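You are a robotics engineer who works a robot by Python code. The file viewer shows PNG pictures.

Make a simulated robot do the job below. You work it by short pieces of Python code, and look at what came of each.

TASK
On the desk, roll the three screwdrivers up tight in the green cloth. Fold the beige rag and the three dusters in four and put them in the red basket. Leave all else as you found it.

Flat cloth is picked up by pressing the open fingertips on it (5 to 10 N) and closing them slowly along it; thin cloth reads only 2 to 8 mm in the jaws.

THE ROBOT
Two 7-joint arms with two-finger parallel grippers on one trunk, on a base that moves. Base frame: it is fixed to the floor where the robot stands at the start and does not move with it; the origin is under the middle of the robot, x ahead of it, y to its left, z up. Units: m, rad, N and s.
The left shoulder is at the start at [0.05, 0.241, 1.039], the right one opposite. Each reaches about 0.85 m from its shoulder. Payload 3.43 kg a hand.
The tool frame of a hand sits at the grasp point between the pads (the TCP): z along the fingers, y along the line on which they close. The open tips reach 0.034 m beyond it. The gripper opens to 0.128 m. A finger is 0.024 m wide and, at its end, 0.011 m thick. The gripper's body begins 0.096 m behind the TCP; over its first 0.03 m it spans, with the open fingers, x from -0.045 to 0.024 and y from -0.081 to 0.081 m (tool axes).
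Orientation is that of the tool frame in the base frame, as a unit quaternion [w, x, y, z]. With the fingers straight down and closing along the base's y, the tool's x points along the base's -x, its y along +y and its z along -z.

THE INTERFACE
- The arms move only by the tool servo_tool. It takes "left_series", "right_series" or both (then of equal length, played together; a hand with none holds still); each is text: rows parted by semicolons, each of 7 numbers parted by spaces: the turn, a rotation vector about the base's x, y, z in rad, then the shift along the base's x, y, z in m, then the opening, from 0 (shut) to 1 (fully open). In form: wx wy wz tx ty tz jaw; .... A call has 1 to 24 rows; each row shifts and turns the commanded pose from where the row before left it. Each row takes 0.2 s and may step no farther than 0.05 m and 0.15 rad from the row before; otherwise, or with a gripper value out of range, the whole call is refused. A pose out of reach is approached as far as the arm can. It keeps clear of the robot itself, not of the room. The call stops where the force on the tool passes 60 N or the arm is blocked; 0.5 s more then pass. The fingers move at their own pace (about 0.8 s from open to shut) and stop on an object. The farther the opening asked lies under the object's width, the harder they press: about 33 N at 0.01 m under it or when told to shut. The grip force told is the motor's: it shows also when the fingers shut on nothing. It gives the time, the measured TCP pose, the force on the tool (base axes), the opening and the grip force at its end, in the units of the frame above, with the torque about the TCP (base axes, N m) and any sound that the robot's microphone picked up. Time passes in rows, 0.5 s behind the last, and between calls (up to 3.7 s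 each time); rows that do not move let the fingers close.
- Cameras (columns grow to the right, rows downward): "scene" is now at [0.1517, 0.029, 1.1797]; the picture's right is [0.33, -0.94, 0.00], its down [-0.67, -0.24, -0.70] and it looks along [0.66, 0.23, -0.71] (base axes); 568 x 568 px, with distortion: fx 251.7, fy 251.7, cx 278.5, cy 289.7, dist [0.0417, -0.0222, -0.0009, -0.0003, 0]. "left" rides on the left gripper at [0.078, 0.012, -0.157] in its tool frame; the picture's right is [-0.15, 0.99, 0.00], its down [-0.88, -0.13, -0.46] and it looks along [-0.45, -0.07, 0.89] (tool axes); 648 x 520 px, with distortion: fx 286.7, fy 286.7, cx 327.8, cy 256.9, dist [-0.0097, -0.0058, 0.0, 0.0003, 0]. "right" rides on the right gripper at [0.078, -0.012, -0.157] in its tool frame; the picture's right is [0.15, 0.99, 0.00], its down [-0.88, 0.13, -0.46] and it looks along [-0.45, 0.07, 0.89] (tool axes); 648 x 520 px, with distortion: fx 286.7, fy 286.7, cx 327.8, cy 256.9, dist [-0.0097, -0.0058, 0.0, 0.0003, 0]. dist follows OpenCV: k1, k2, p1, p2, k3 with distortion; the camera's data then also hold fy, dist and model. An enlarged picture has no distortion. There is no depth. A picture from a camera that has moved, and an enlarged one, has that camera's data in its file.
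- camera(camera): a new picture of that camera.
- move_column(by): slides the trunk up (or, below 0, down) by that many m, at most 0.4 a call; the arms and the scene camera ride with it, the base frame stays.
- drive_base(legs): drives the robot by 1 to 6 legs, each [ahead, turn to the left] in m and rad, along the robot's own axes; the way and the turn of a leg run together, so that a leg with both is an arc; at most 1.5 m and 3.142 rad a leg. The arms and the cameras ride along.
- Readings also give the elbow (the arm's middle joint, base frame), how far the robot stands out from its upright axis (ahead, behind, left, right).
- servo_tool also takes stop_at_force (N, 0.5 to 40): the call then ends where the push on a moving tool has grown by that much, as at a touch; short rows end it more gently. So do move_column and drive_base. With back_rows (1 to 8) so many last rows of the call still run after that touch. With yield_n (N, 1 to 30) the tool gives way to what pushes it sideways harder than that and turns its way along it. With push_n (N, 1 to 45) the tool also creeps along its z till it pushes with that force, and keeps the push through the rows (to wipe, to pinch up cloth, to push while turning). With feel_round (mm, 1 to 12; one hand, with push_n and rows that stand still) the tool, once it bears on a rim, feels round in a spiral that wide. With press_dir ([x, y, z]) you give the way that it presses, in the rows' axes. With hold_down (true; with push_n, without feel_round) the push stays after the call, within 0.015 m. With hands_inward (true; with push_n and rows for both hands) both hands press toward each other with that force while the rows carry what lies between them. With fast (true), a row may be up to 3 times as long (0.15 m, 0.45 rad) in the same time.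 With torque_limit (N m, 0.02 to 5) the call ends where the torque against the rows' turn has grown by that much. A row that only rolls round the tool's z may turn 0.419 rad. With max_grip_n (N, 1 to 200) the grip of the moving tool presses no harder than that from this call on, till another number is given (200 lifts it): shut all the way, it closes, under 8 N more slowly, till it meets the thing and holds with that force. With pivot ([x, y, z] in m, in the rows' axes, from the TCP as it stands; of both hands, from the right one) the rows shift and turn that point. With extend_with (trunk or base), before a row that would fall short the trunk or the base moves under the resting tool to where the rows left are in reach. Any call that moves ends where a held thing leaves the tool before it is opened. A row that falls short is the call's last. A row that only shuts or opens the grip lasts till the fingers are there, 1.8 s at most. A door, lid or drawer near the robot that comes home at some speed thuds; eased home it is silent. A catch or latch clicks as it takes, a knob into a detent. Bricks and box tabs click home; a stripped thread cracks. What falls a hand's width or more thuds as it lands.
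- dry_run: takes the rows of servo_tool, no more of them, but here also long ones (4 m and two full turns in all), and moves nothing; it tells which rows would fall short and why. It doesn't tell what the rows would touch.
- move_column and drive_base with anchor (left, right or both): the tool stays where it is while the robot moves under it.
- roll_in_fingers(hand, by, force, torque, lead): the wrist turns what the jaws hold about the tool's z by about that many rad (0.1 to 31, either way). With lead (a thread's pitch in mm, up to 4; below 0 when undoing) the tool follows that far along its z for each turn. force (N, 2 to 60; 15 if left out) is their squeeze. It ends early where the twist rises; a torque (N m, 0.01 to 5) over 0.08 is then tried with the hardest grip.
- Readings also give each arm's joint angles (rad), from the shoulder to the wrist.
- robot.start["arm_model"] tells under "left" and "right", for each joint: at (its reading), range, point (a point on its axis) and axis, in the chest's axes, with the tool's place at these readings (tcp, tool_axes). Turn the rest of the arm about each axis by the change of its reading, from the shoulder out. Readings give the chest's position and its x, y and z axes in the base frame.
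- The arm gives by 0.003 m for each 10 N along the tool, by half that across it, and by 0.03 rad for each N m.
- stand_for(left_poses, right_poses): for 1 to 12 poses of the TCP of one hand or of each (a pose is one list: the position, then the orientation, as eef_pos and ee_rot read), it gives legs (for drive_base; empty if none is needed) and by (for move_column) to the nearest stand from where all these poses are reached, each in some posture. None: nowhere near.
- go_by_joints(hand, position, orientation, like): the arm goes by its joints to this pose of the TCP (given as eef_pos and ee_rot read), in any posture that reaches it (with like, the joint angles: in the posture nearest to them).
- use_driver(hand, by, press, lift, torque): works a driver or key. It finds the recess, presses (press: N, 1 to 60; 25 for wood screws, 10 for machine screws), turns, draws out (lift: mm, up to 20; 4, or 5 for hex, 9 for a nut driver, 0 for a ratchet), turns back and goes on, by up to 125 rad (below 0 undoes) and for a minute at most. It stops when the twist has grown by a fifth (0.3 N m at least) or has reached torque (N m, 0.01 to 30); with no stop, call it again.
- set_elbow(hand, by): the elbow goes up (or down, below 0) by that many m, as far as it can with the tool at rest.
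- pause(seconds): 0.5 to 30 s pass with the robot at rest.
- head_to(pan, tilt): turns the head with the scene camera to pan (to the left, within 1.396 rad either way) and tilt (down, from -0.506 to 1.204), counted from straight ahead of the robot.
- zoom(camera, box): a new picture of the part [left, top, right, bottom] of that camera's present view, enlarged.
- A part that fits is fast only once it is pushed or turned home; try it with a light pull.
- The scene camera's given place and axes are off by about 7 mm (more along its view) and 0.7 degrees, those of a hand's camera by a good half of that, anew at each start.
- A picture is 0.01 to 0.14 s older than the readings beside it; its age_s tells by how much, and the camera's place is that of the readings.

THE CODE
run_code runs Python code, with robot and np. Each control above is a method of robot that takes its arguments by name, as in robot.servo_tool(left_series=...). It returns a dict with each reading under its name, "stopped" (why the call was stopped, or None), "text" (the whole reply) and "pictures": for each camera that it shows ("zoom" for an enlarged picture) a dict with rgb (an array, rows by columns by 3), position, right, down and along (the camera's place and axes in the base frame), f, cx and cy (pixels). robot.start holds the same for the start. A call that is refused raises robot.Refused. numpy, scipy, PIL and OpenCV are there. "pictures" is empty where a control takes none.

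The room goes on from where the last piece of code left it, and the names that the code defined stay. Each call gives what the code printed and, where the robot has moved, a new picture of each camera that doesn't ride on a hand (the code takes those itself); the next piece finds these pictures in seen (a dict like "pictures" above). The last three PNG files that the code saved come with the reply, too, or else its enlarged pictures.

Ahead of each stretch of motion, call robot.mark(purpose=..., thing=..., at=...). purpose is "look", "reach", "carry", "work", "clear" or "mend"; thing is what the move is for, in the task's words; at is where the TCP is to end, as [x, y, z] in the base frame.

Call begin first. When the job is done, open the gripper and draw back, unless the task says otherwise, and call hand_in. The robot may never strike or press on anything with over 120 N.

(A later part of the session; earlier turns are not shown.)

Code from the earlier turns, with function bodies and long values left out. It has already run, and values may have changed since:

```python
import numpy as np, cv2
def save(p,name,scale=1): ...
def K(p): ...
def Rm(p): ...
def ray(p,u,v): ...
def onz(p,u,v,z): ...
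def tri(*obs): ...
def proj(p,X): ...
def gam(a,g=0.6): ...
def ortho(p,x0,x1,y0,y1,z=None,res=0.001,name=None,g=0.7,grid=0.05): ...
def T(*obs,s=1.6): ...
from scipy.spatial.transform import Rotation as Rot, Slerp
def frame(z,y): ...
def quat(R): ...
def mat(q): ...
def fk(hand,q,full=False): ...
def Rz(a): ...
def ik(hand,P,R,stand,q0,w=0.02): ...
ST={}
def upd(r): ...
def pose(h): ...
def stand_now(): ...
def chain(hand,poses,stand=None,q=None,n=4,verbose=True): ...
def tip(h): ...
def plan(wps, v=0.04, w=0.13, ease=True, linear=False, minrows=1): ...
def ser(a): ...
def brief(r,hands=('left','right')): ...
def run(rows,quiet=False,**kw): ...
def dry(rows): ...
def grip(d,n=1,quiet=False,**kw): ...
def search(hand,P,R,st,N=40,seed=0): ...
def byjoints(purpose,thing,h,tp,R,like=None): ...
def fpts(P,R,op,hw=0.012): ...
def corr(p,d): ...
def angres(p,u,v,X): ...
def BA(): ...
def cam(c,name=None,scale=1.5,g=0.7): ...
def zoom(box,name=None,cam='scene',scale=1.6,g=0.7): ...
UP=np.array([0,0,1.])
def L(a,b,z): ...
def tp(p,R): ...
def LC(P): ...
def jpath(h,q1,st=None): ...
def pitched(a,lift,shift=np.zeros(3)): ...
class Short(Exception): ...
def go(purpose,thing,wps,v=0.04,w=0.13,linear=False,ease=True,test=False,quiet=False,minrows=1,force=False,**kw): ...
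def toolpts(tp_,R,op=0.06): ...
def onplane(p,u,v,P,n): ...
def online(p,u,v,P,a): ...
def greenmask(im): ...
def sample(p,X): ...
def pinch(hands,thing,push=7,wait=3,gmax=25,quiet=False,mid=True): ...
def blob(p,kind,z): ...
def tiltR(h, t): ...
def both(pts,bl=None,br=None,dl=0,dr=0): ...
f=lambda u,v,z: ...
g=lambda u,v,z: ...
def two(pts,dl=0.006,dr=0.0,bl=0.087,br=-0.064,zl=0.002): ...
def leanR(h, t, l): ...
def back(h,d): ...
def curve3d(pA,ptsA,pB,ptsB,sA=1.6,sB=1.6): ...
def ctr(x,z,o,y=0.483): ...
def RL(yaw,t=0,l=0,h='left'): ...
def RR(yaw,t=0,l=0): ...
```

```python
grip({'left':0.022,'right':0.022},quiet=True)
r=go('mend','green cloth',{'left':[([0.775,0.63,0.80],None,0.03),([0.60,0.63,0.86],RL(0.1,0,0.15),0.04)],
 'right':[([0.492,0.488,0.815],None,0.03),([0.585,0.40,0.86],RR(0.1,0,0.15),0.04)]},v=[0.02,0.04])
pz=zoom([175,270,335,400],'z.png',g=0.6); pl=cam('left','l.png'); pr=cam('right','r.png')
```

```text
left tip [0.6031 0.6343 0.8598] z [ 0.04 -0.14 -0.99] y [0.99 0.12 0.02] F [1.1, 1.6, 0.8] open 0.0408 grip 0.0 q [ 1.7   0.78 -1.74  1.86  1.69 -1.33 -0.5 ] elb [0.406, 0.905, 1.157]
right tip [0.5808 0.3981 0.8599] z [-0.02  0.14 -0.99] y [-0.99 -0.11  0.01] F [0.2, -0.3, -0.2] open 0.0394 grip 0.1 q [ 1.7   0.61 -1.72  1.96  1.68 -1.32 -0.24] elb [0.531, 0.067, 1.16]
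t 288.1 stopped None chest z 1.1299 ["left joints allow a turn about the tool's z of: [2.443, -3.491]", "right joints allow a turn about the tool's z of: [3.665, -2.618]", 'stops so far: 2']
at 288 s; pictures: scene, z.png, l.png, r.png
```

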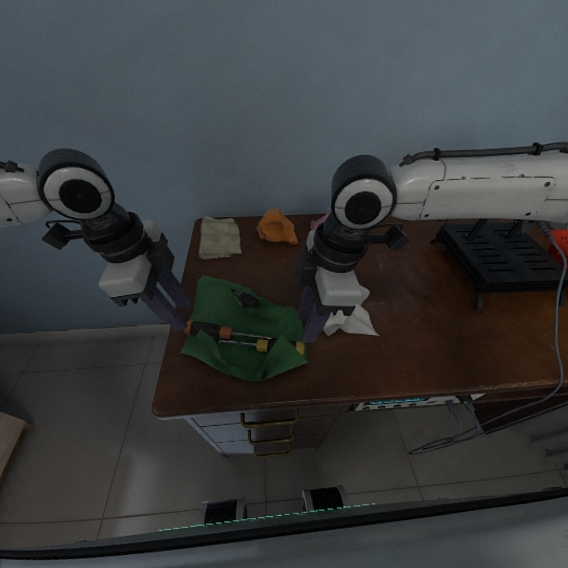

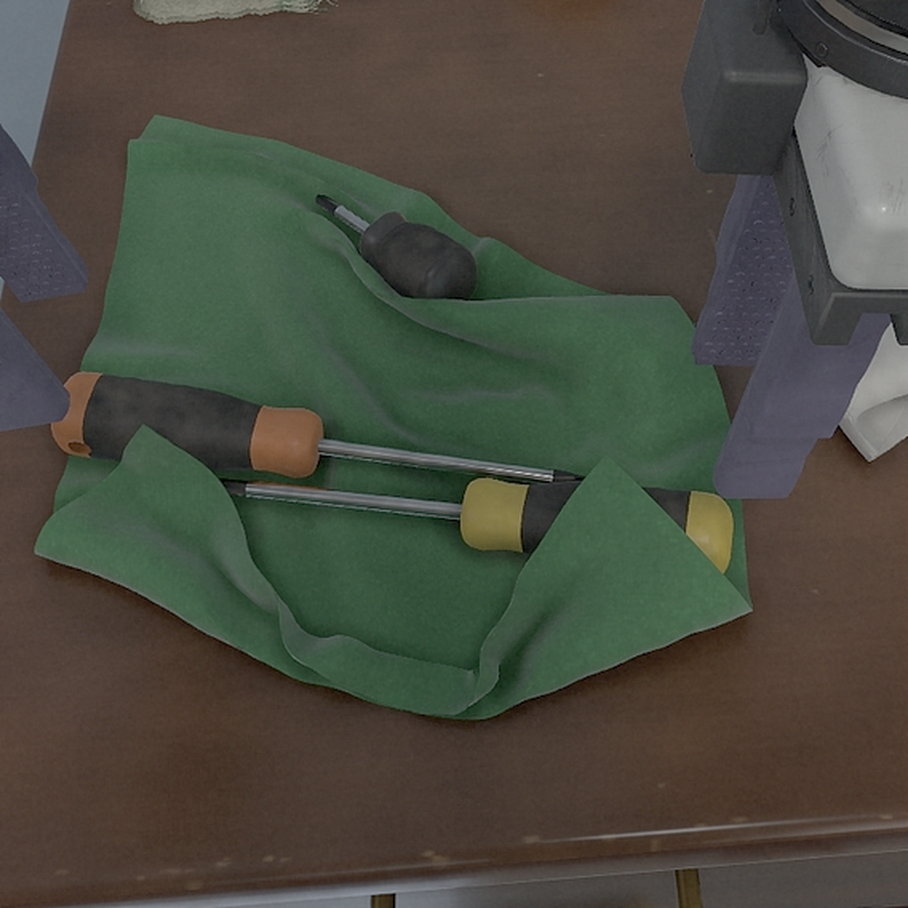

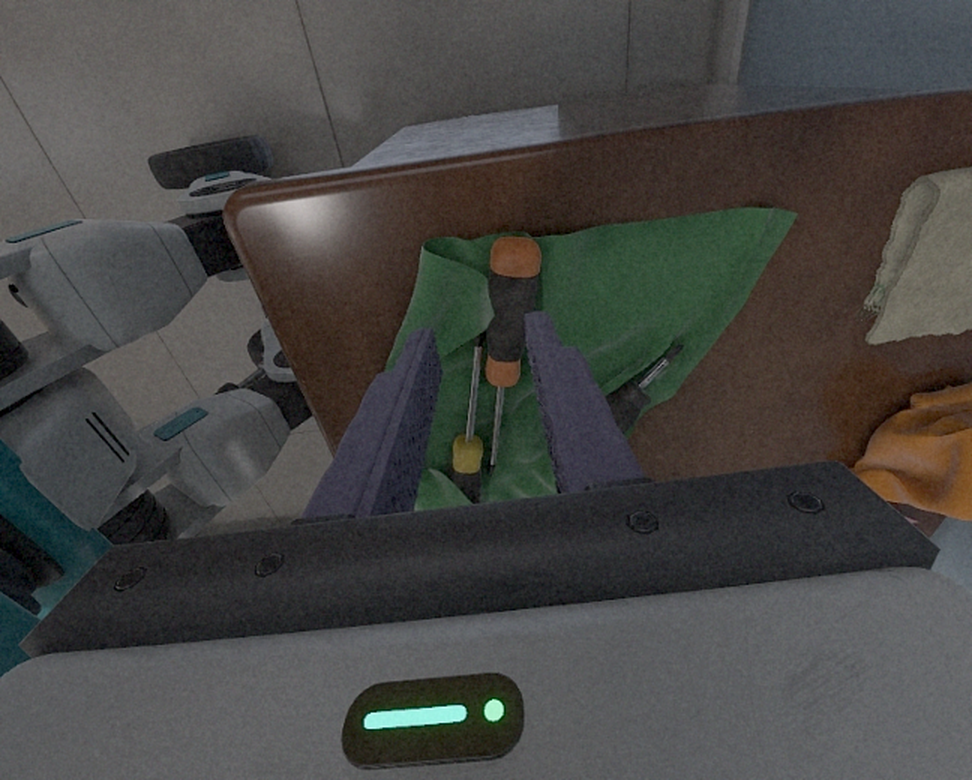

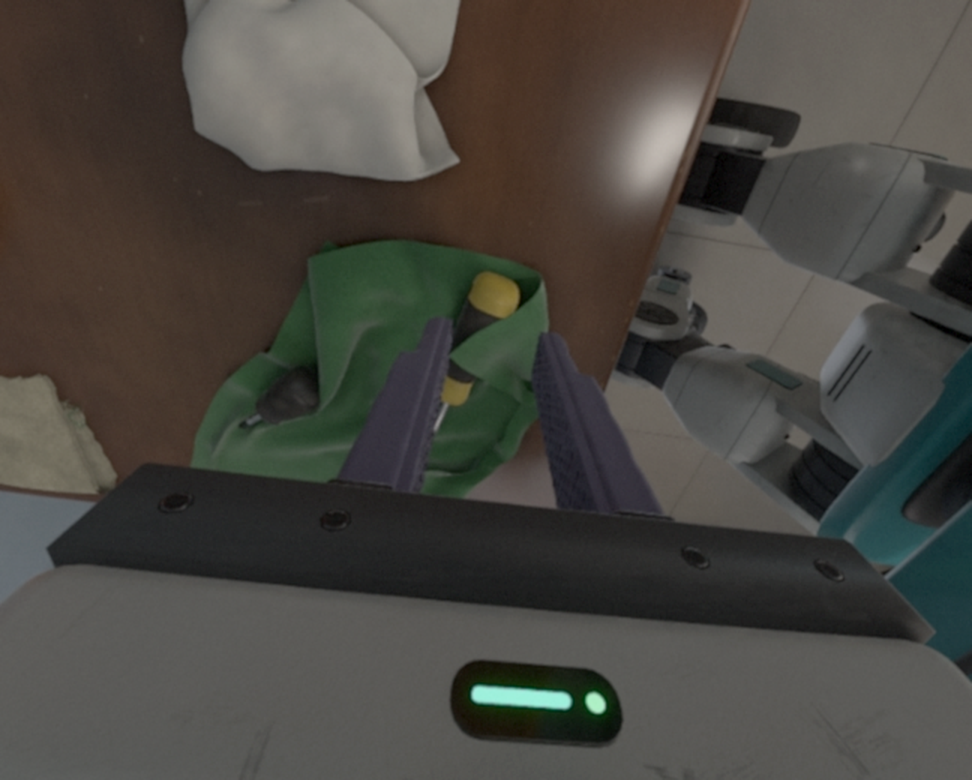

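```python
zl=zoom([255,140,395,280],'zl.png',cam='left',g=0.55); zr=zoom([260,150,400,290],'zr.png',cam='right',g=0.55)
_=ortho(pz,0.46,0.84,0.33,0.72,res=0.0004,name='o.png',g=0.8)
print('Ltip',tri((pz,143/1.6,425/1.6),(pl,487/1.5,283/1.5)))
print('Rtip',tri((pz,606/1.6,458/1.6),(pr,449/1.5,356/1.5)))
print('ocollar',tri((pz,321/1.6,447/1.6),(pl,500/1.5,384/1.5)),'otip',tri((pz,580/1.6,479/1.6),(pl,493/1.5,470/1.5)))
print('ycollar',tri((pz,462/1.6,510/1.6),(pl,469/1.5,441/1.5)),'ytip',tri((pz,228/1.6,488/1.6),(pl,481/1.5,333/1.5)))
```

```text
Ltip (array([0.6142, 0.6273, 0.7793]), [0.0069, 0.0069])
Rtip (array([0.5975, 0.4417, 0.8019]), [0.0003, 0.0003])
ocollar (array([0.6155, 0.5529, 0.7759]), [0.001, 0.001]) otip (array([0.6093, 0.4512, 0.7653]), [0.0004, 0.0004])
ycollar (array([0.59  , 0.4957, 0.7741]), [0.0006, 0.0006]) ytip (array([0.6031, 0.5894, 0.7639]), [0.001, 0.001])
at 288 s; pictures: zl.png, zr.png, o.png
```

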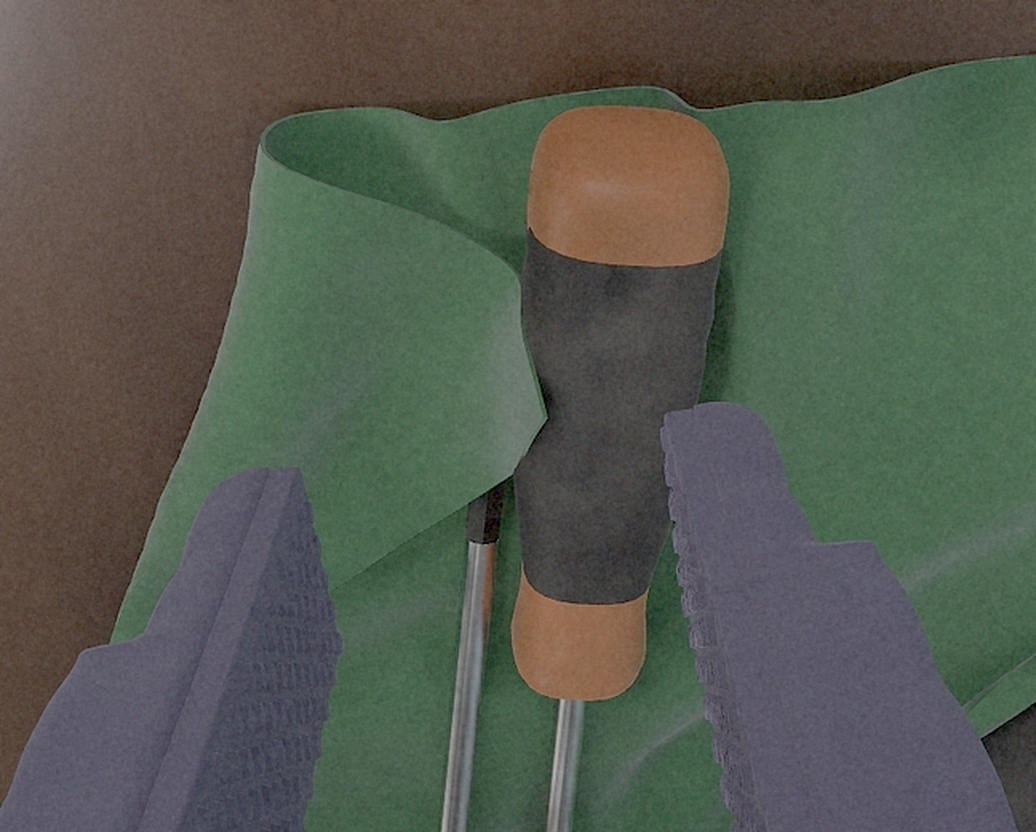

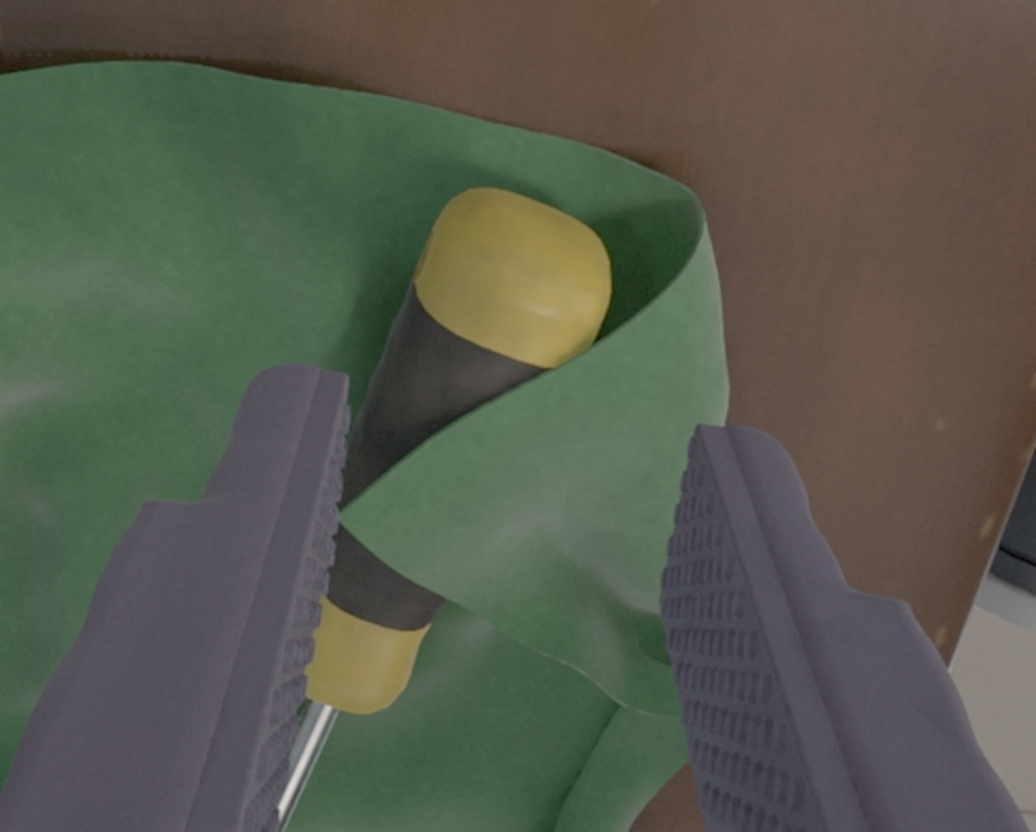

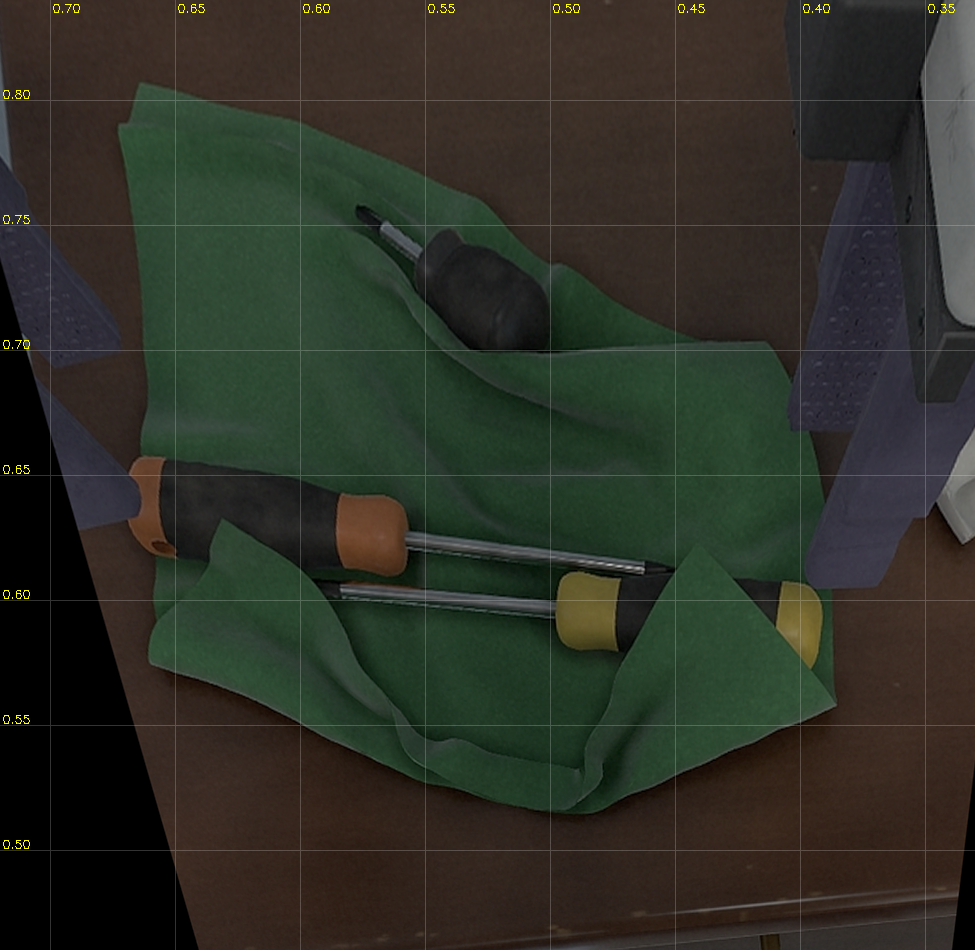

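```python
print('Ltip',T((pz,143,425),(zl,547,418)))
print('Rtip',T((pz,606,458),(zr,339,514)))
print('Lfold',T((pz,35,552),(zl,262,140)))
print('Rfold',T((pz,752,609),(zr,705,215)))
print('edges L');_=curve3d(zl,[(300,175),(400,207),(480,245),(520,280),(530,350),(547,418),(515,470),(450,515),(380,560),(345,582)],pz,[(35,552),(55,510),(90,487),(120,462),(128,442),(143,425)])
_=curve3d(zl,[(547,418),(515,470),(450,515),(380,560),(345,582)],pz,[(143,425),(190,455),(222,482),(240,520),(250,565),(280,610)])
print('ocollar',T((pz,321,447),(zl,571,700)),'oband',T((pz,255,438),(zl,585,590)),'obuttband',T((pz,90,418),(zl,625,243)))
print('ycollar',T((pz,462,510),(zr,325,705)),'yband',T((pz,524,517),(zr,378,612)),'ybuttband',T((pz,692,528),(zr,485,325)))
```

```text
Ltip (array([0.612 , 0.6179, 0.795 ]), [0.0008, 0.0008])
Rtip (array([0.5975, 0.4415, 0.8013]), [0.0001, 0.0001])
Lfold (array([0.5702, 0.6548, 0.7711]), [0.0006, 0.0006])
Rfold (array([0.5512, 0.3874, 0.7758]), [0.0002, 0.0002])
edges L
[0.5765 0.6509 0.7775] 0.1
[0.5912 0.6444 0.7745] 0.3
[0.6034 0.6365 0.771 ] 0.1
[0.6096 0.6312 0.773 ] 0.2
[0.6105 0.6248 0.786 ] 0.1
[0.6126 0.6176 0.7955] 2.7
[0.6072 0.6138 0.805 ] 3.4
[0.5972 0.6121 0.815 ] 0.2
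[0.5871 0.6109 0.825 ] 0.4
[0.5822 0.6099 0.829 ] 0.2
[0.6136 0.6055 0.771 ] 1.4
[0.6076 0.6014 0.7815] 2.2
[0.5961 0.5877 0.7715] 0.3
[0.5833 0.58   0.773 ] 0.3
[0.5769 0.5773 0.7755] 0.3
ocollar (array([0.6153, 0.5522, 0.7777]), [0.0018, 0.0018]) oband (array([0.6176, 0.5778, 0.7801]), [0.0021, 0.0021]) obuttband (array([0.6232, 0.6425, 0.7839]), [0.0028, 0.0028])
ycollar (array([0.5897, 0.4969, 0.7766]), [0.0018, 0.0018]) yband (array([0.5852, 0.4725, 0.779 ]), [0.0008, 0.0008]) ybuttband (array([0.5803, 0.4101, 0.7834]), [0.0015, 0.0015])
at 288 s; pictures: none, as the robot has not moved
```

```python
def fin(h,R,p,o):
    # tip centre when the front (u-side) finger's inner corner is at p
    y=R[:,1]*(1 if h=='left' else -1); return np.array(p,float)-o/2*y
Rr=RR(0.1,0.65,0)
r=go('mend','green cloth',{'right':[(fin('right',Rr,[0.612,0.436,0.822],0.03),Rr,0.03),(fin('right',Rr,[0.607,0.440,0.796],0.03),Rr,0.03),(fin('right',Rr,[0.583,0.439,0.7995],0.03),Rr,0.03)]},v=[0.03,0.012,0.008])
zr=zoom([250,150,420,300],'zr.png',cam='right',g=0.55)
```

```text
right tip [0.5716 0.4382 0.8085] z [-0.6  -0.06 -0.8 ] y [-0.79 -0.08  0.6 ] F [2.5, -0.3, -0.7] open 0.0296 grip 0.0 q [ 1.44  0.11 -1.74  0.98  2.07 -1.76 -0.68] elb [0.558, 0.219, 1.089]
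t 290.8 stopped None chest z 1.1316 ["right joints allow a turn about the tool's z of: [4.014, -2.269]", 'stops so far: 2']
at 291 s; pictures: scene, zr.png
```

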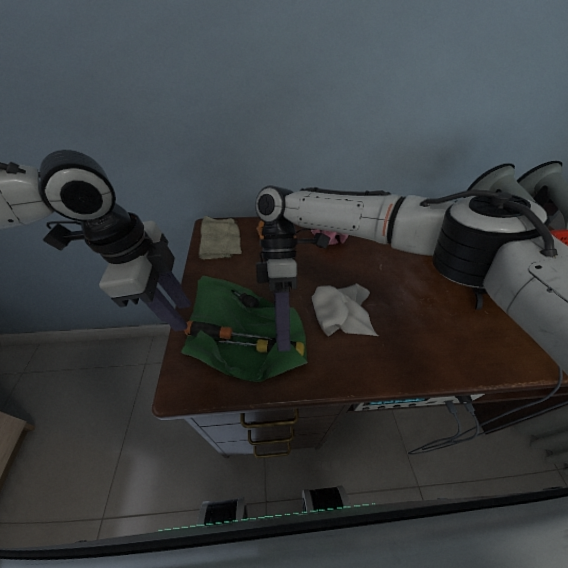

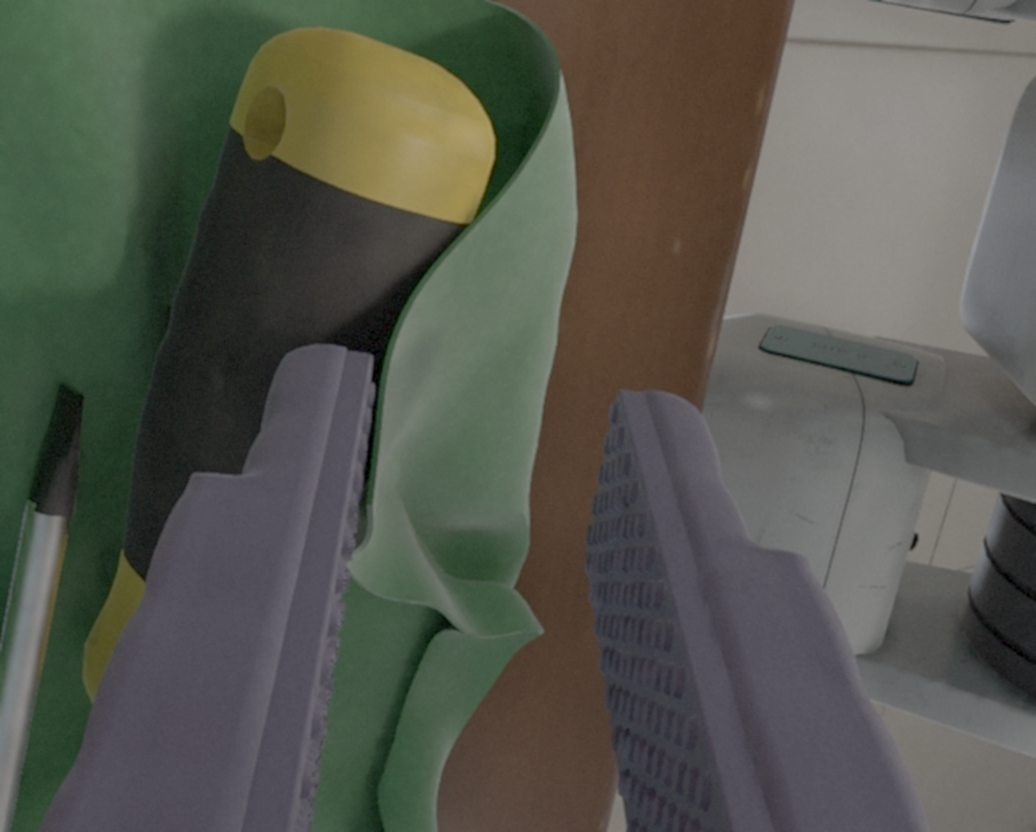

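```python
r=grip({'right':0},max_grip_n=20)
if ST['right_opening']>0.001:
    Rl=RL(-0.85,0.5)
    def lf(x,y,z,o=0.045): return fin('left',Rl,[x,y,z],o)
    r=go('mend','green cloth',{'right':[([0.555,0.425,0.825],RR(0.15,0.4),None),([0.52,0.40,0.815],RR(0.25,0.05),None),([0.49,0.376,0.772],RR(0.25,-0.15),None)],
      'left':[([0.60,0.625,0.86],RL(-0.15,0.05),0.045),([0.595,0.60,0.845],RL(-0.5,0.2),0.045),(lf(0.588,0.565,0.805),Rl,0.045)]},v=0.025)
pz=zoom([175,290,335,410],'z.png',g=0.6); zl=zoom([240,140,420,320],'zl.png',cam='left',g=0.55); pr=cam('right','r.png')
```

```text
right tip [0.5719 0.4372 0.8085] z [-0.6  -0.06 -0.8 ] y [-0.79 -0.08  0.6 ] F [2.2, 0.0, -1.6] open 0.0015 grip 19.9 q [ 1.44  0.11 -1.74  0.98  2.07 -1.77 -0.68] elb [0.558, 0.218, 1.089]
t 292.8 stopped None chest z 1.1316 ["right joints allow a turn about the tool's z of: [4.014, -2.269]", 'stops so far: 2']
right tip [0.4893 0.377  0.772 ] z [ 0.14  0.03 -0.99] y [-0.96 -0.24 -0.14] F [1.4, -0.1, -0.5] open 0.0015 grip 20.1 q [ 1.6   0.5  -1.97  2.33  1.17 -1.3   0.2 ] elb [0.545, 0.0989, 1.1321]
left tip [0.5749 0.5802 0.8159] z [-0.31  0.36 -0.88] y [ 0.58 -0.66 -0.48] F [-0.7, 1.5, 0.2] open 0.0449 grip 0.0 q [ 1.59  0.11 -1.85  1.31  1.77 -1.79 -1.35] elb [0.503, 0.727, 1.13]
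t 295.5 stopped None chest z 1.1314 ["left joints allow a turn about the tool's z of: [1.571, -4.538]", "right joints allow a turn about the tool's z of: [3.142, -3.491]", 'stops so far: 2']
at 296 s; pictures: scene, z.png, zl.png, r.png
```

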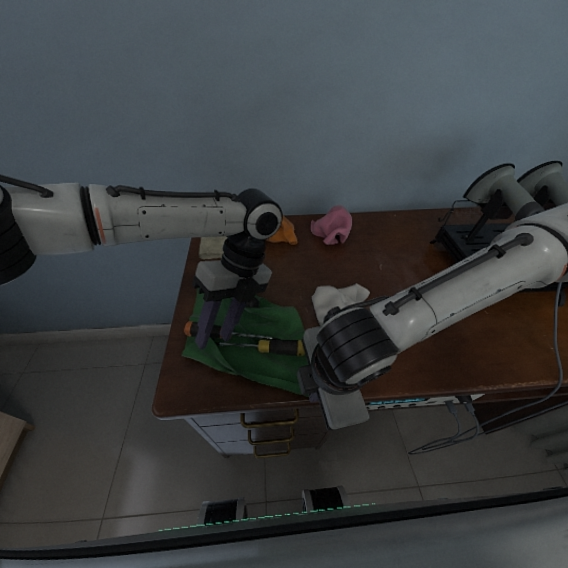

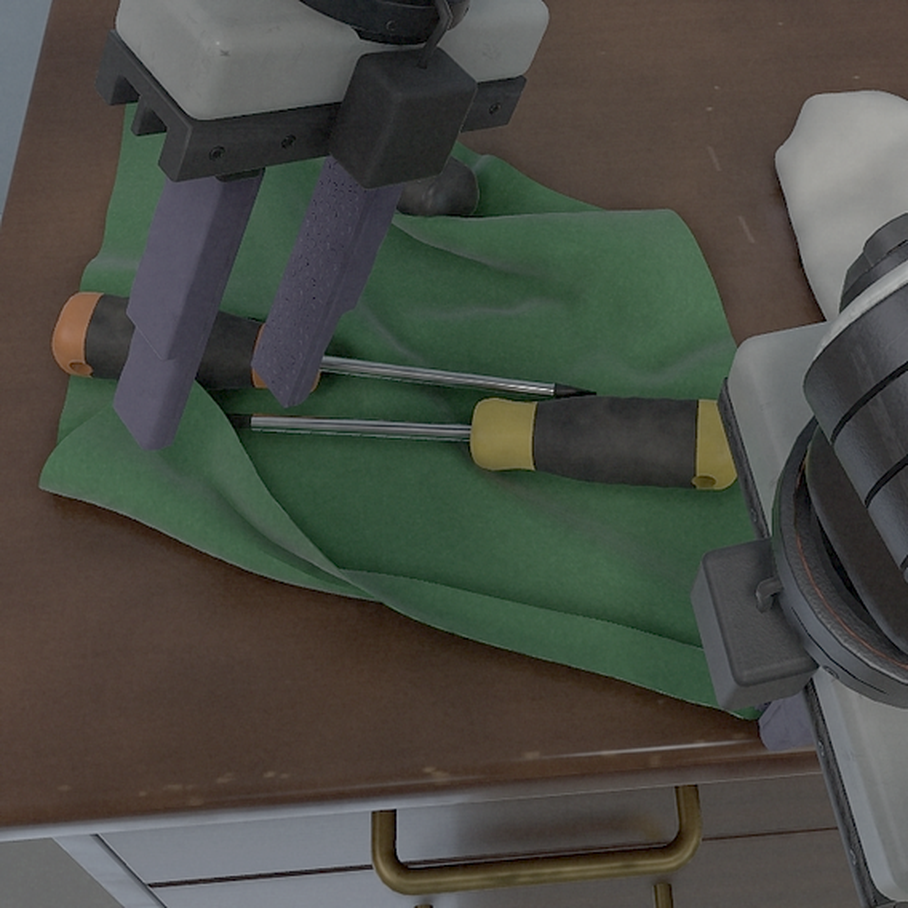

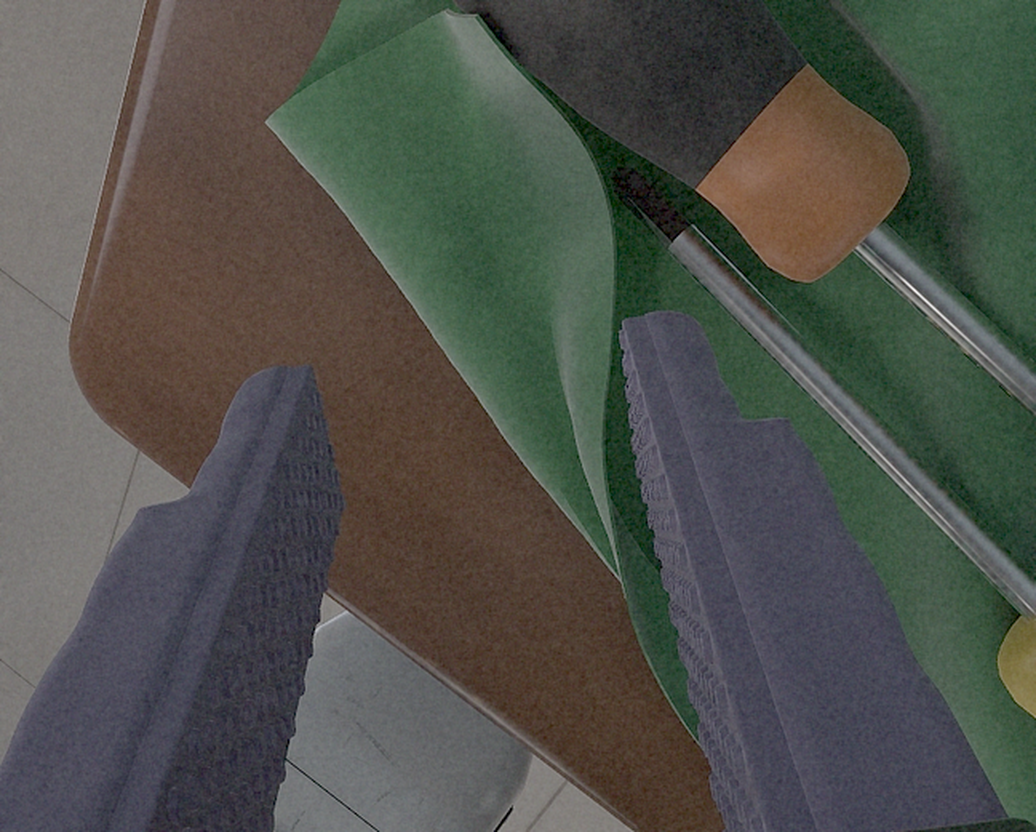

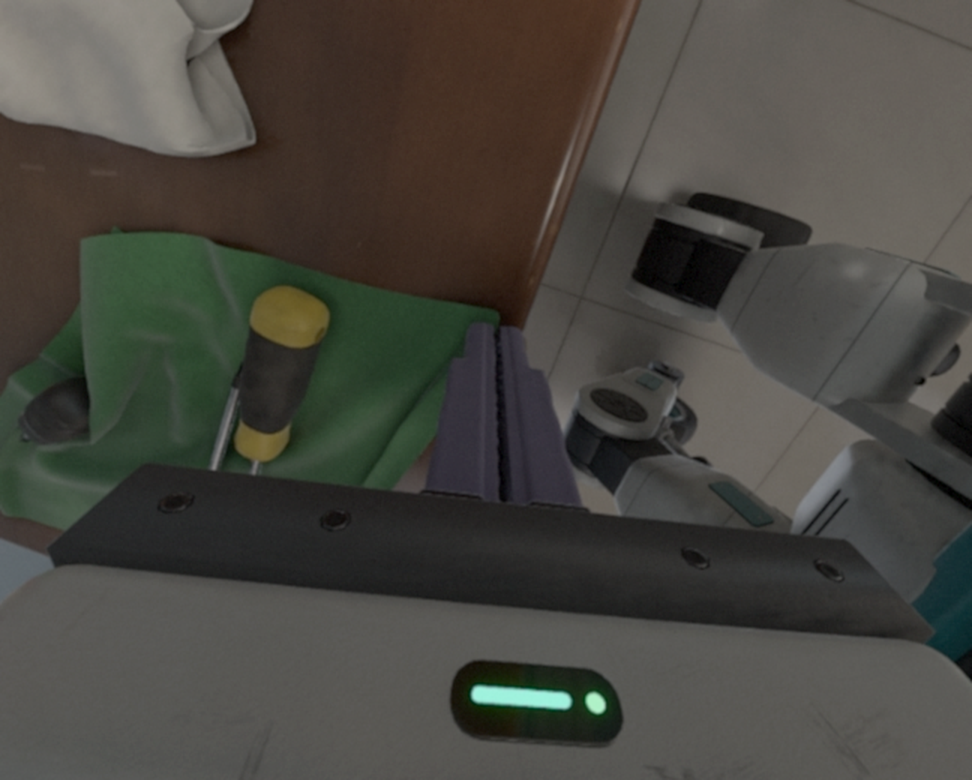

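```python
E=curve3d(zl,[(530,75),(575,125),(605,185),(615,260),(610,350),(606,440),(615,540)],pz,[(170,365),(200,390),(225,415),(245,455),(275,500),(310,545),(340,570)])
print('ytip',T((pz,226,420),(zl,617,172)),'y2',T((pz,252,423),(zl,682,235)),'yc',T((pz,471,433),(zl,1025,607)))
```

```text
[0.6073 0.6089 0.7825] 0.2
[0.6026 0.6002 0.776 ] 0.2
[0.596  0.5914 0.772 ] 0.3
[0.5854 0.583  0.77  ] 0.2
[0.5722 0.574  0.772 ] 0.3
[0.5594 0.5643 0.7755] 0.5
[0.5445 0.5511 0.777 ] 0.4
ytip (array([0.5955, 0.5912, 0.7641]), [0.0013, 0.0013]) y2 (array([0.5942, 0.578 , 0.7646]), [0.0012, 0.0012]) yc (array([0.5875, 0.4926, 0.7729]), [0.0, 0.0])
at 296 s; pictures: none, as the robot has not moved
```

```python
Rl=RL(-0.9,0.45); nn=np.array([-0.6,0.8,0]); e0=np.array([0.566,0.5695,0])
def lf(s,z,o=0.035): return fin('left',Rl,e0+s*nn+[0,0,z],o)
r=go('mend','green cloth',{'left':[(lf(-0.012,0.782),Rl,0.035),(lf(-0.008,0.7686),Rl,0.035),(lf(0.010,0.7686),Rl,0.035),(lf(0.015,0.774),Rl,0.035)]},v=[0.015,0.008,0.007,0.007])
zl=zoom([240,140,420,320],'zl.png',cam='left',g=0.55)
```

```text
left tip [0.5474 0.5932 0.7812] z [-0.27  0.34 -0.9 ] y [ 0.55 -0.71 -0.44] F [-0.9, 0.9, -0.3] open 0.0354 grip 0.1 q [ 1.56  0.21 -1.9   1.51  1.7  -1.68 -1.3 ] elb [0.497, 0.757, 1.121]
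t 297.7 stopped None chest z 1.1308 ["left joints allow a turn about the tool's z of: [1.571, -4.363]", 'stops so far: 2']
at 298 s; pictures: scene, zl.png
```

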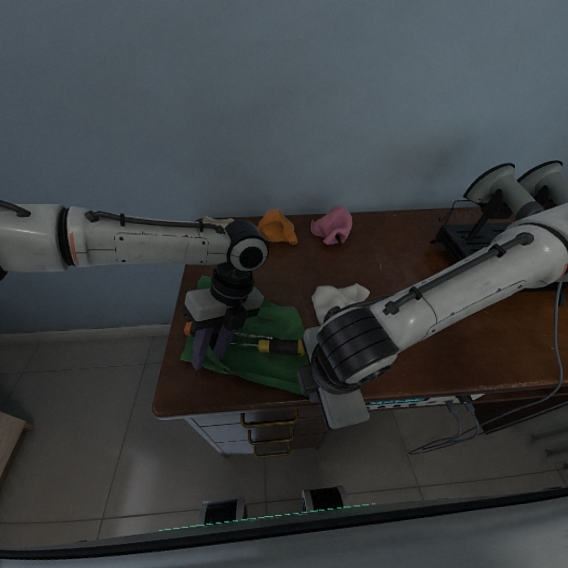

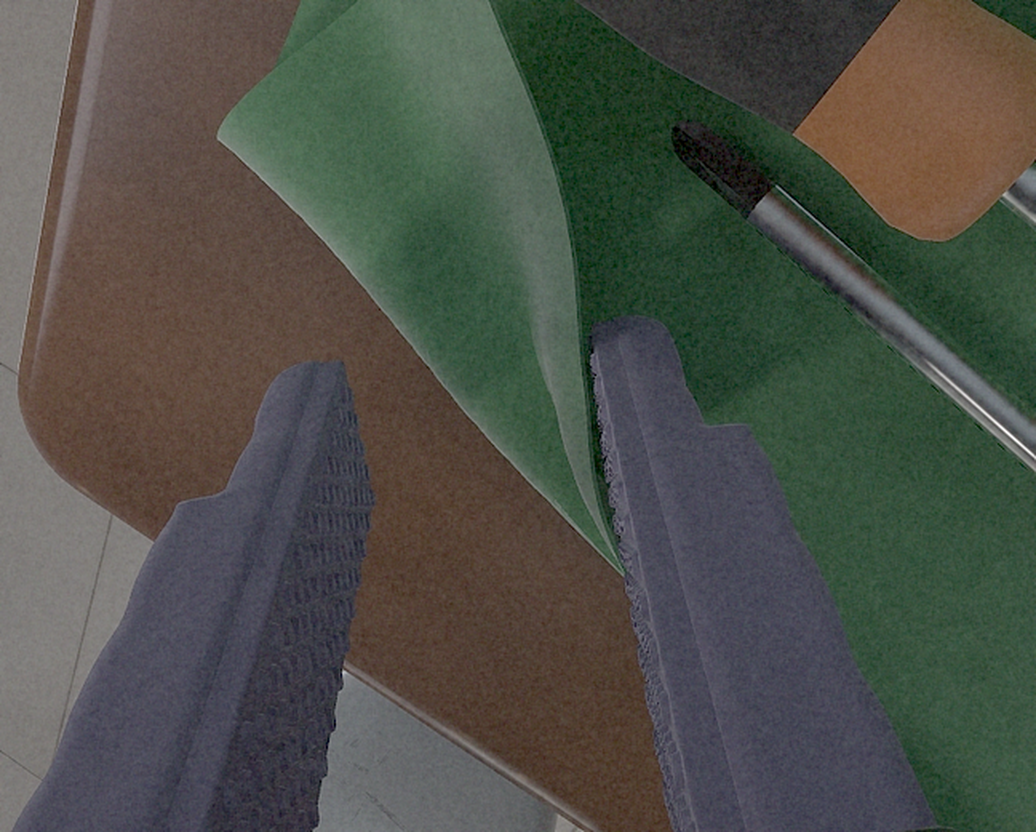

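```python
t0=tip('left')
r=go('mend','green cloth',{'left':[(t0+[0,0,-0.001],None,0.01),(t0+[0,0,-0.004],None,0),(t0+[0,0,-0.009],None,0),(None,None,0)]},v=0.004,ease=False,minrows=4,max_grip_n=200)
if ST['left_opening']>0.004: r=grip({'left':0})
zl=zoom([240,140,420,320],'zl.png',cam='left',g=0.55)
```

```text
left tip [0.5475 0.5939 0.7725] z [-0.27  0.34 -0.9 ] y [ 0.55 -0.71 -0.44] F [-0.2, 1.5, 2.0] open 0.0017 grip 33.0 q [ 1.54  0.2  -1.91  1.5   1.69 -1.66 -1.3 ] elb [0.497, 0.756, 1.116]
t 298.9 stopped None chest z 1.1308 ["left joints allow a turn about the tool's z of: [1.571, -4.363]", 'stops so far: 2']
at 299 s; pictures: scene, zl.png
```

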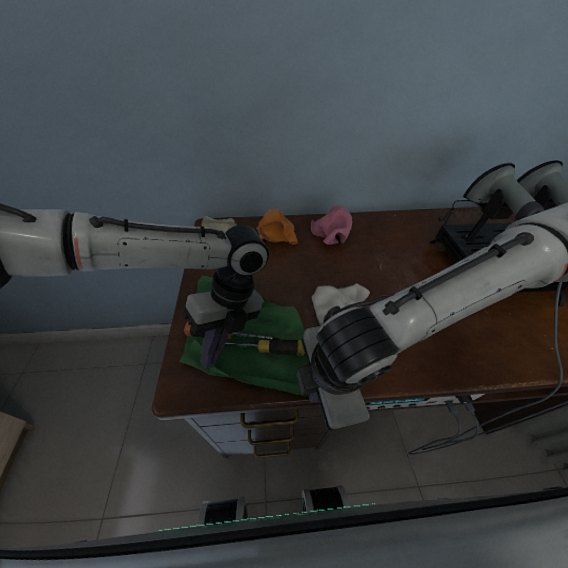

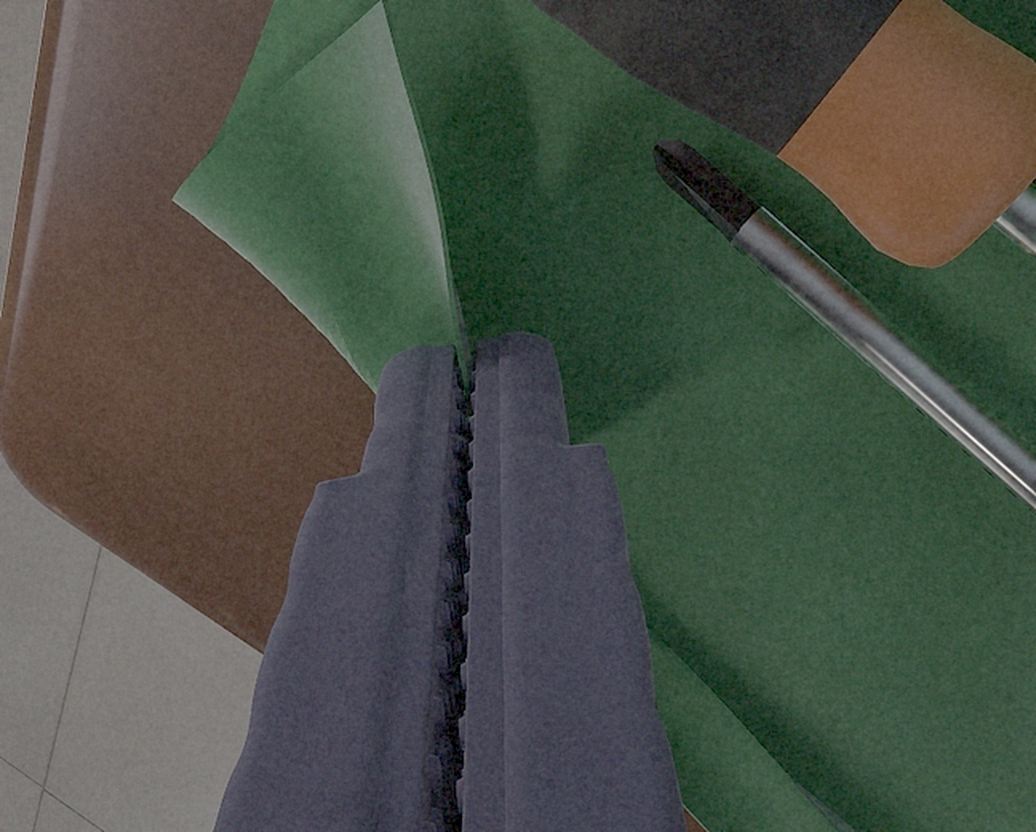

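```python
r=go('mend','green cloth',{'left':[([0.54,0.597,0.80],RL(-0.55,0.2),None),([0.508,0.603,0.805],RL(-0.1,-0.25),None),([0.492,0.604,0.775],RL(0.1,-0.5),None)],
  'right':[([0.495,0.377,0.785],RR(0.2,-0.2),None),([0.499,0.376,0.80],RR(0.1,-0.35),None),([0.492,0.375,0.775],RR(0.05,-0.5),None)]},v=0.02)
pz=zoom([175,280,345,420],'z.png',g=0.6); pl=cam('left','l.png'); pr=cam('right','r.png')
```

```text
Traceback (most recent call last):
  File "code118", line 1, in <module>
    r=go('mend','green cloth',{'left':[([0.54,0.597,0.80],RL(-0.55,0.2),None),([0.508,0.603,0.805],RL(-0.1,-0.25),None),([0.492,0.604,0.775],RL(0.1,-0.5),None)],
  File "code36", line 6, in go
    if 'short' in t and not force: raise Short(t)
                                   ^^^^^^^^^^^^^^
Short: left hand would fall short: row 12 (row 12: joint 4 at its end (1 is at the shoulder); short by 0.007 m and 0.052 rad; the last pose is in reach with the trunk moved by 0.05 m; with extend_with the robot looks for a place from which the rows are in reach)
at 299 s; pictures: scene
```

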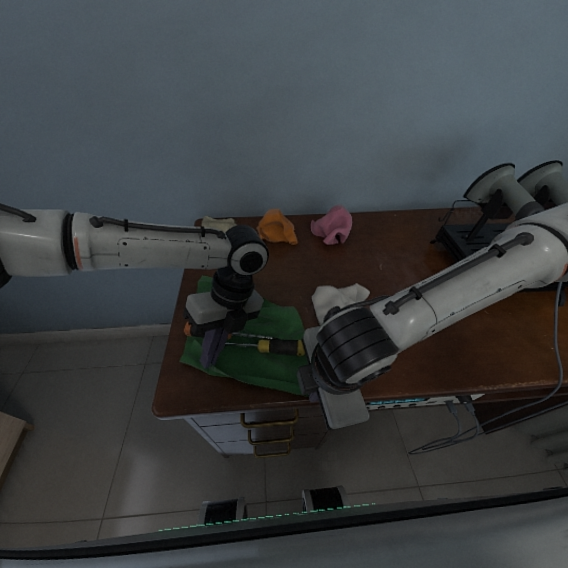

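```python
r=go('mend','green cloth',{'left':[([0.54,0.597,0.80],RL(-0.55,0.25),None),([0.508,0.603,0.805],RL(-0.1,-0.15),None),([0.492,0.604,0.775],RL(0.1,-0.3),None)],
  'right':[([0.495,0.377,0.785],RR(0.2,-0.2),None),([0.499,0.376,0.80],RR(0.1,-0.27),None),([0.492,0.375,0.775],RR(0.05,-0.3),None)]},v=0.02)
pz=zoom([175,280,345,420],'z.png',g=0.6); pl=cam('left','l.png'); pr=cam('right','r.png')
```

```text
left tip [0.4921 0.6034 0.7749] z [ 0.29  0.02 -0.96] y [0.95 0.1  0.29] F [0.2, -0.4, -0.1] open 0.0017 grip 33.0 q [ 1.53  0.69 -1.96  2.43  0.93 -1.39  0.27] elb [0.425, 0.887, 1.112]
right tip [0.4923 0.3747 0.7749] z [ 0.3   0.02 -0.95] y [-0.95 -0.05 -0.3 ] F [1.6, 1.4, 0.8] open 0.0015 grip 20.2 q [ 1.58  0.43 -2.    2.42  0.98 -1.44  0.58] elb [0.551, 0.118, 1.123]
t 301.8 stopped None chest z 1.1297 ["left joints allow a turn about the tool's z of: [3.665, -3.316]", "right joints allow a turn about the tool's z of: [2.967, -4.014]", 'stops so far: 2']
at 302 s; pictures: scene, z.png, l.png, r.png
```

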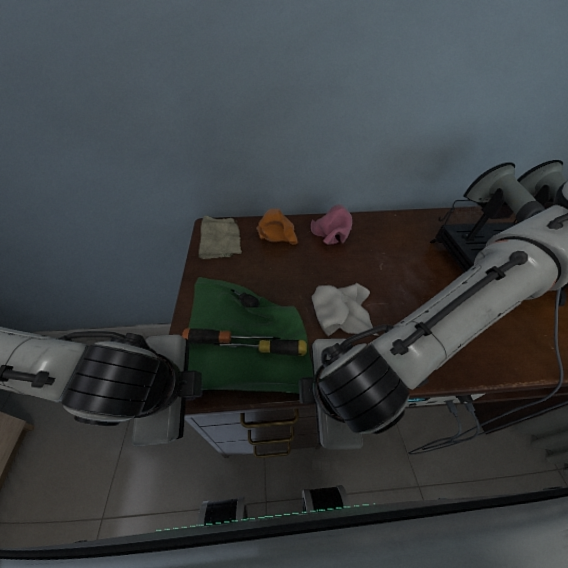

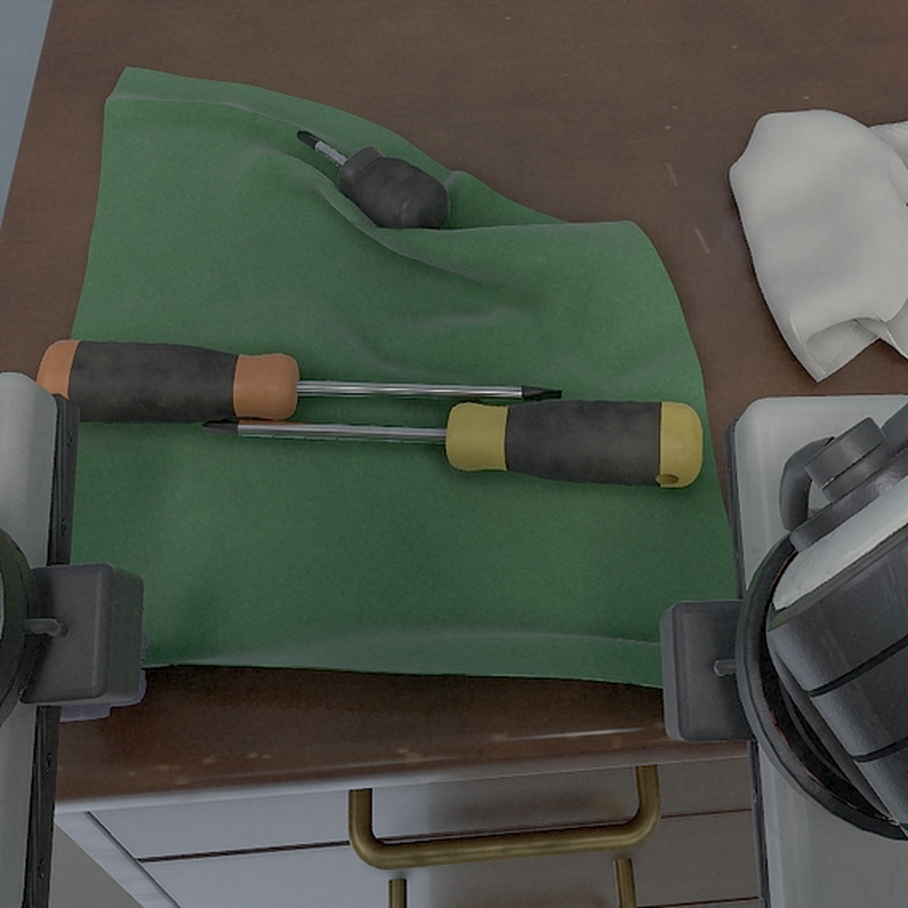

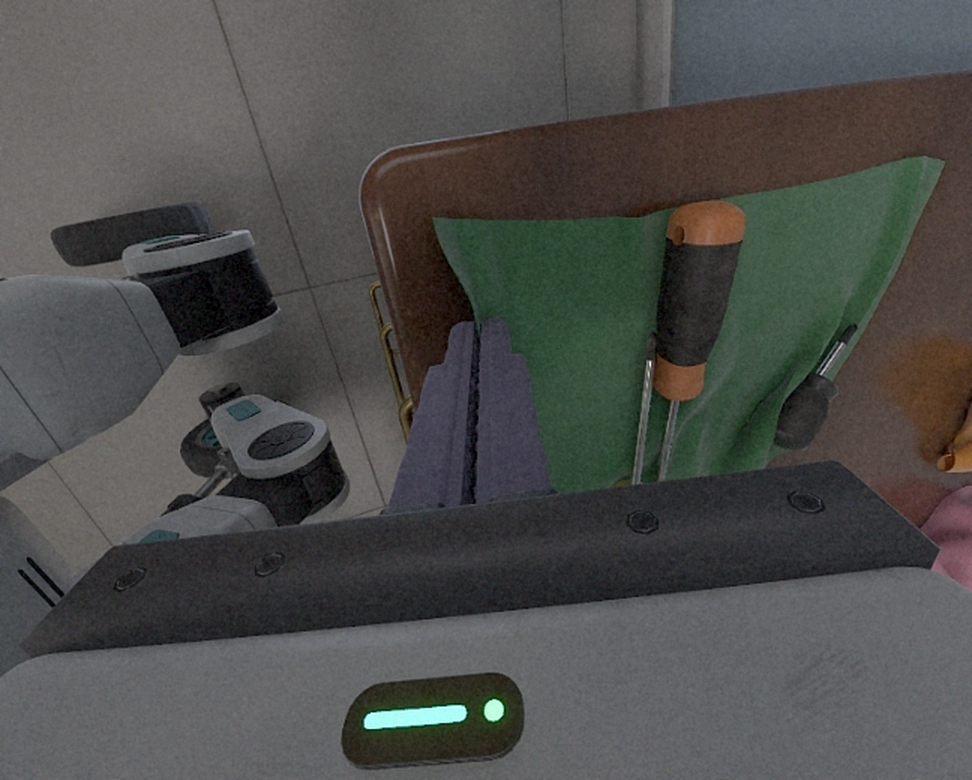

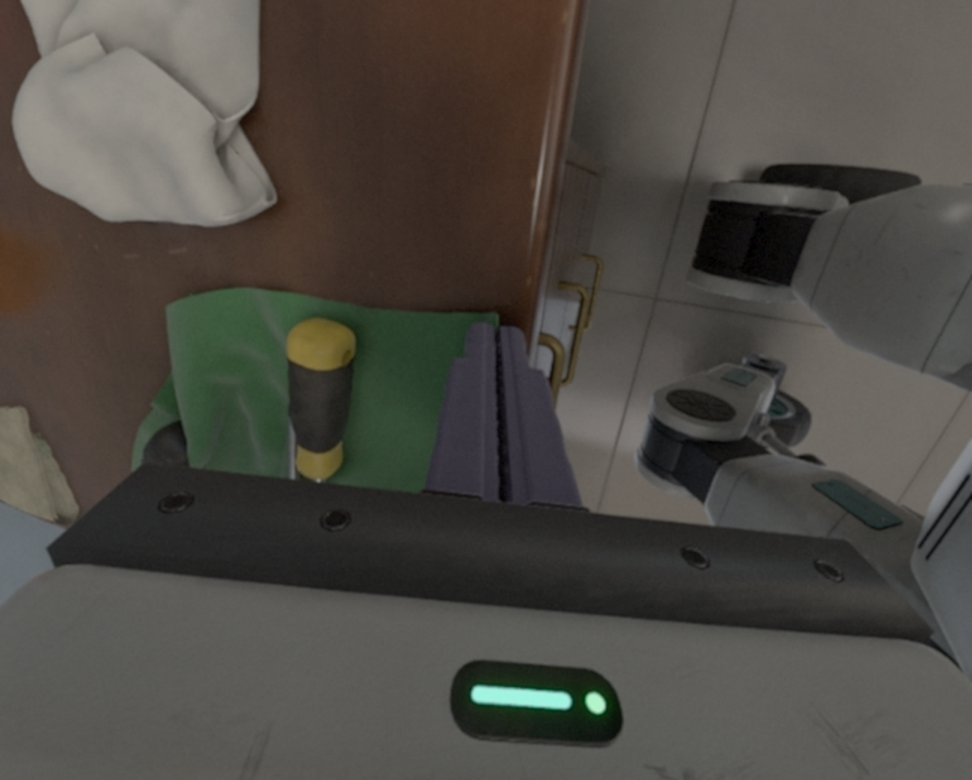

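```python
grip({'left':0.035},quiet=True)
Rd=RL(0.0,-0.4)
def cr(x,y,z): return np.array([x,y,z])+0.011*Rd[:,1]
print(go('mend','green cloth',{'left':[([0.49,0.604,0.81],None,0.03),([0.60,0.55,0.84],Rd,0.0),(cr(0.712,0.468,0.80),Rd,0),(cr(0.709,0.468,0.766),Rd,0),(cr(0.81,0.445,0.762),Rd,0)]},test=True))
r=go('mend','green cloth',{'left':[([0.488,0.604,0.81],None,0.03),([0.60,0.55,0.84],Rd,0.0),(cr(0.708,0.47,0.805),Rd,0),(cr(0.709,0.468,0.778),Rd,0)]},v=[0.025,0.04,0.04,0.015])
pz=zoom([200,275,320,365],'z.png',g=0.6); zl=zoom([230,130,430,330],'zl.png',cam='left',g=0.55); zr=zoom([60,150,260,350],'zr.png',cam='right',g=0.55)
```

```text
14 rows every row is in reach
True
left tip [0.7187 0.4679 0.7823] z [ 0.39  0.   -0.92] y [ 0.92 -0.    0.39] F [0.4, 0.4, -0.1] open 0.0 grip 26.4 q [ 1.53  0.13 -1.83  1.48  1.15 -1.2  -0.2 ] elb [0.502, 0.734, 1.112]
t 305.4 stopped None chest z 1.1298 ["left joints allow a turn about the tool's z of: [2.793, -4.014]", 'stops so far: 2']
at 305 s; pictures: scene, z.png, zl.png, zr.png
```

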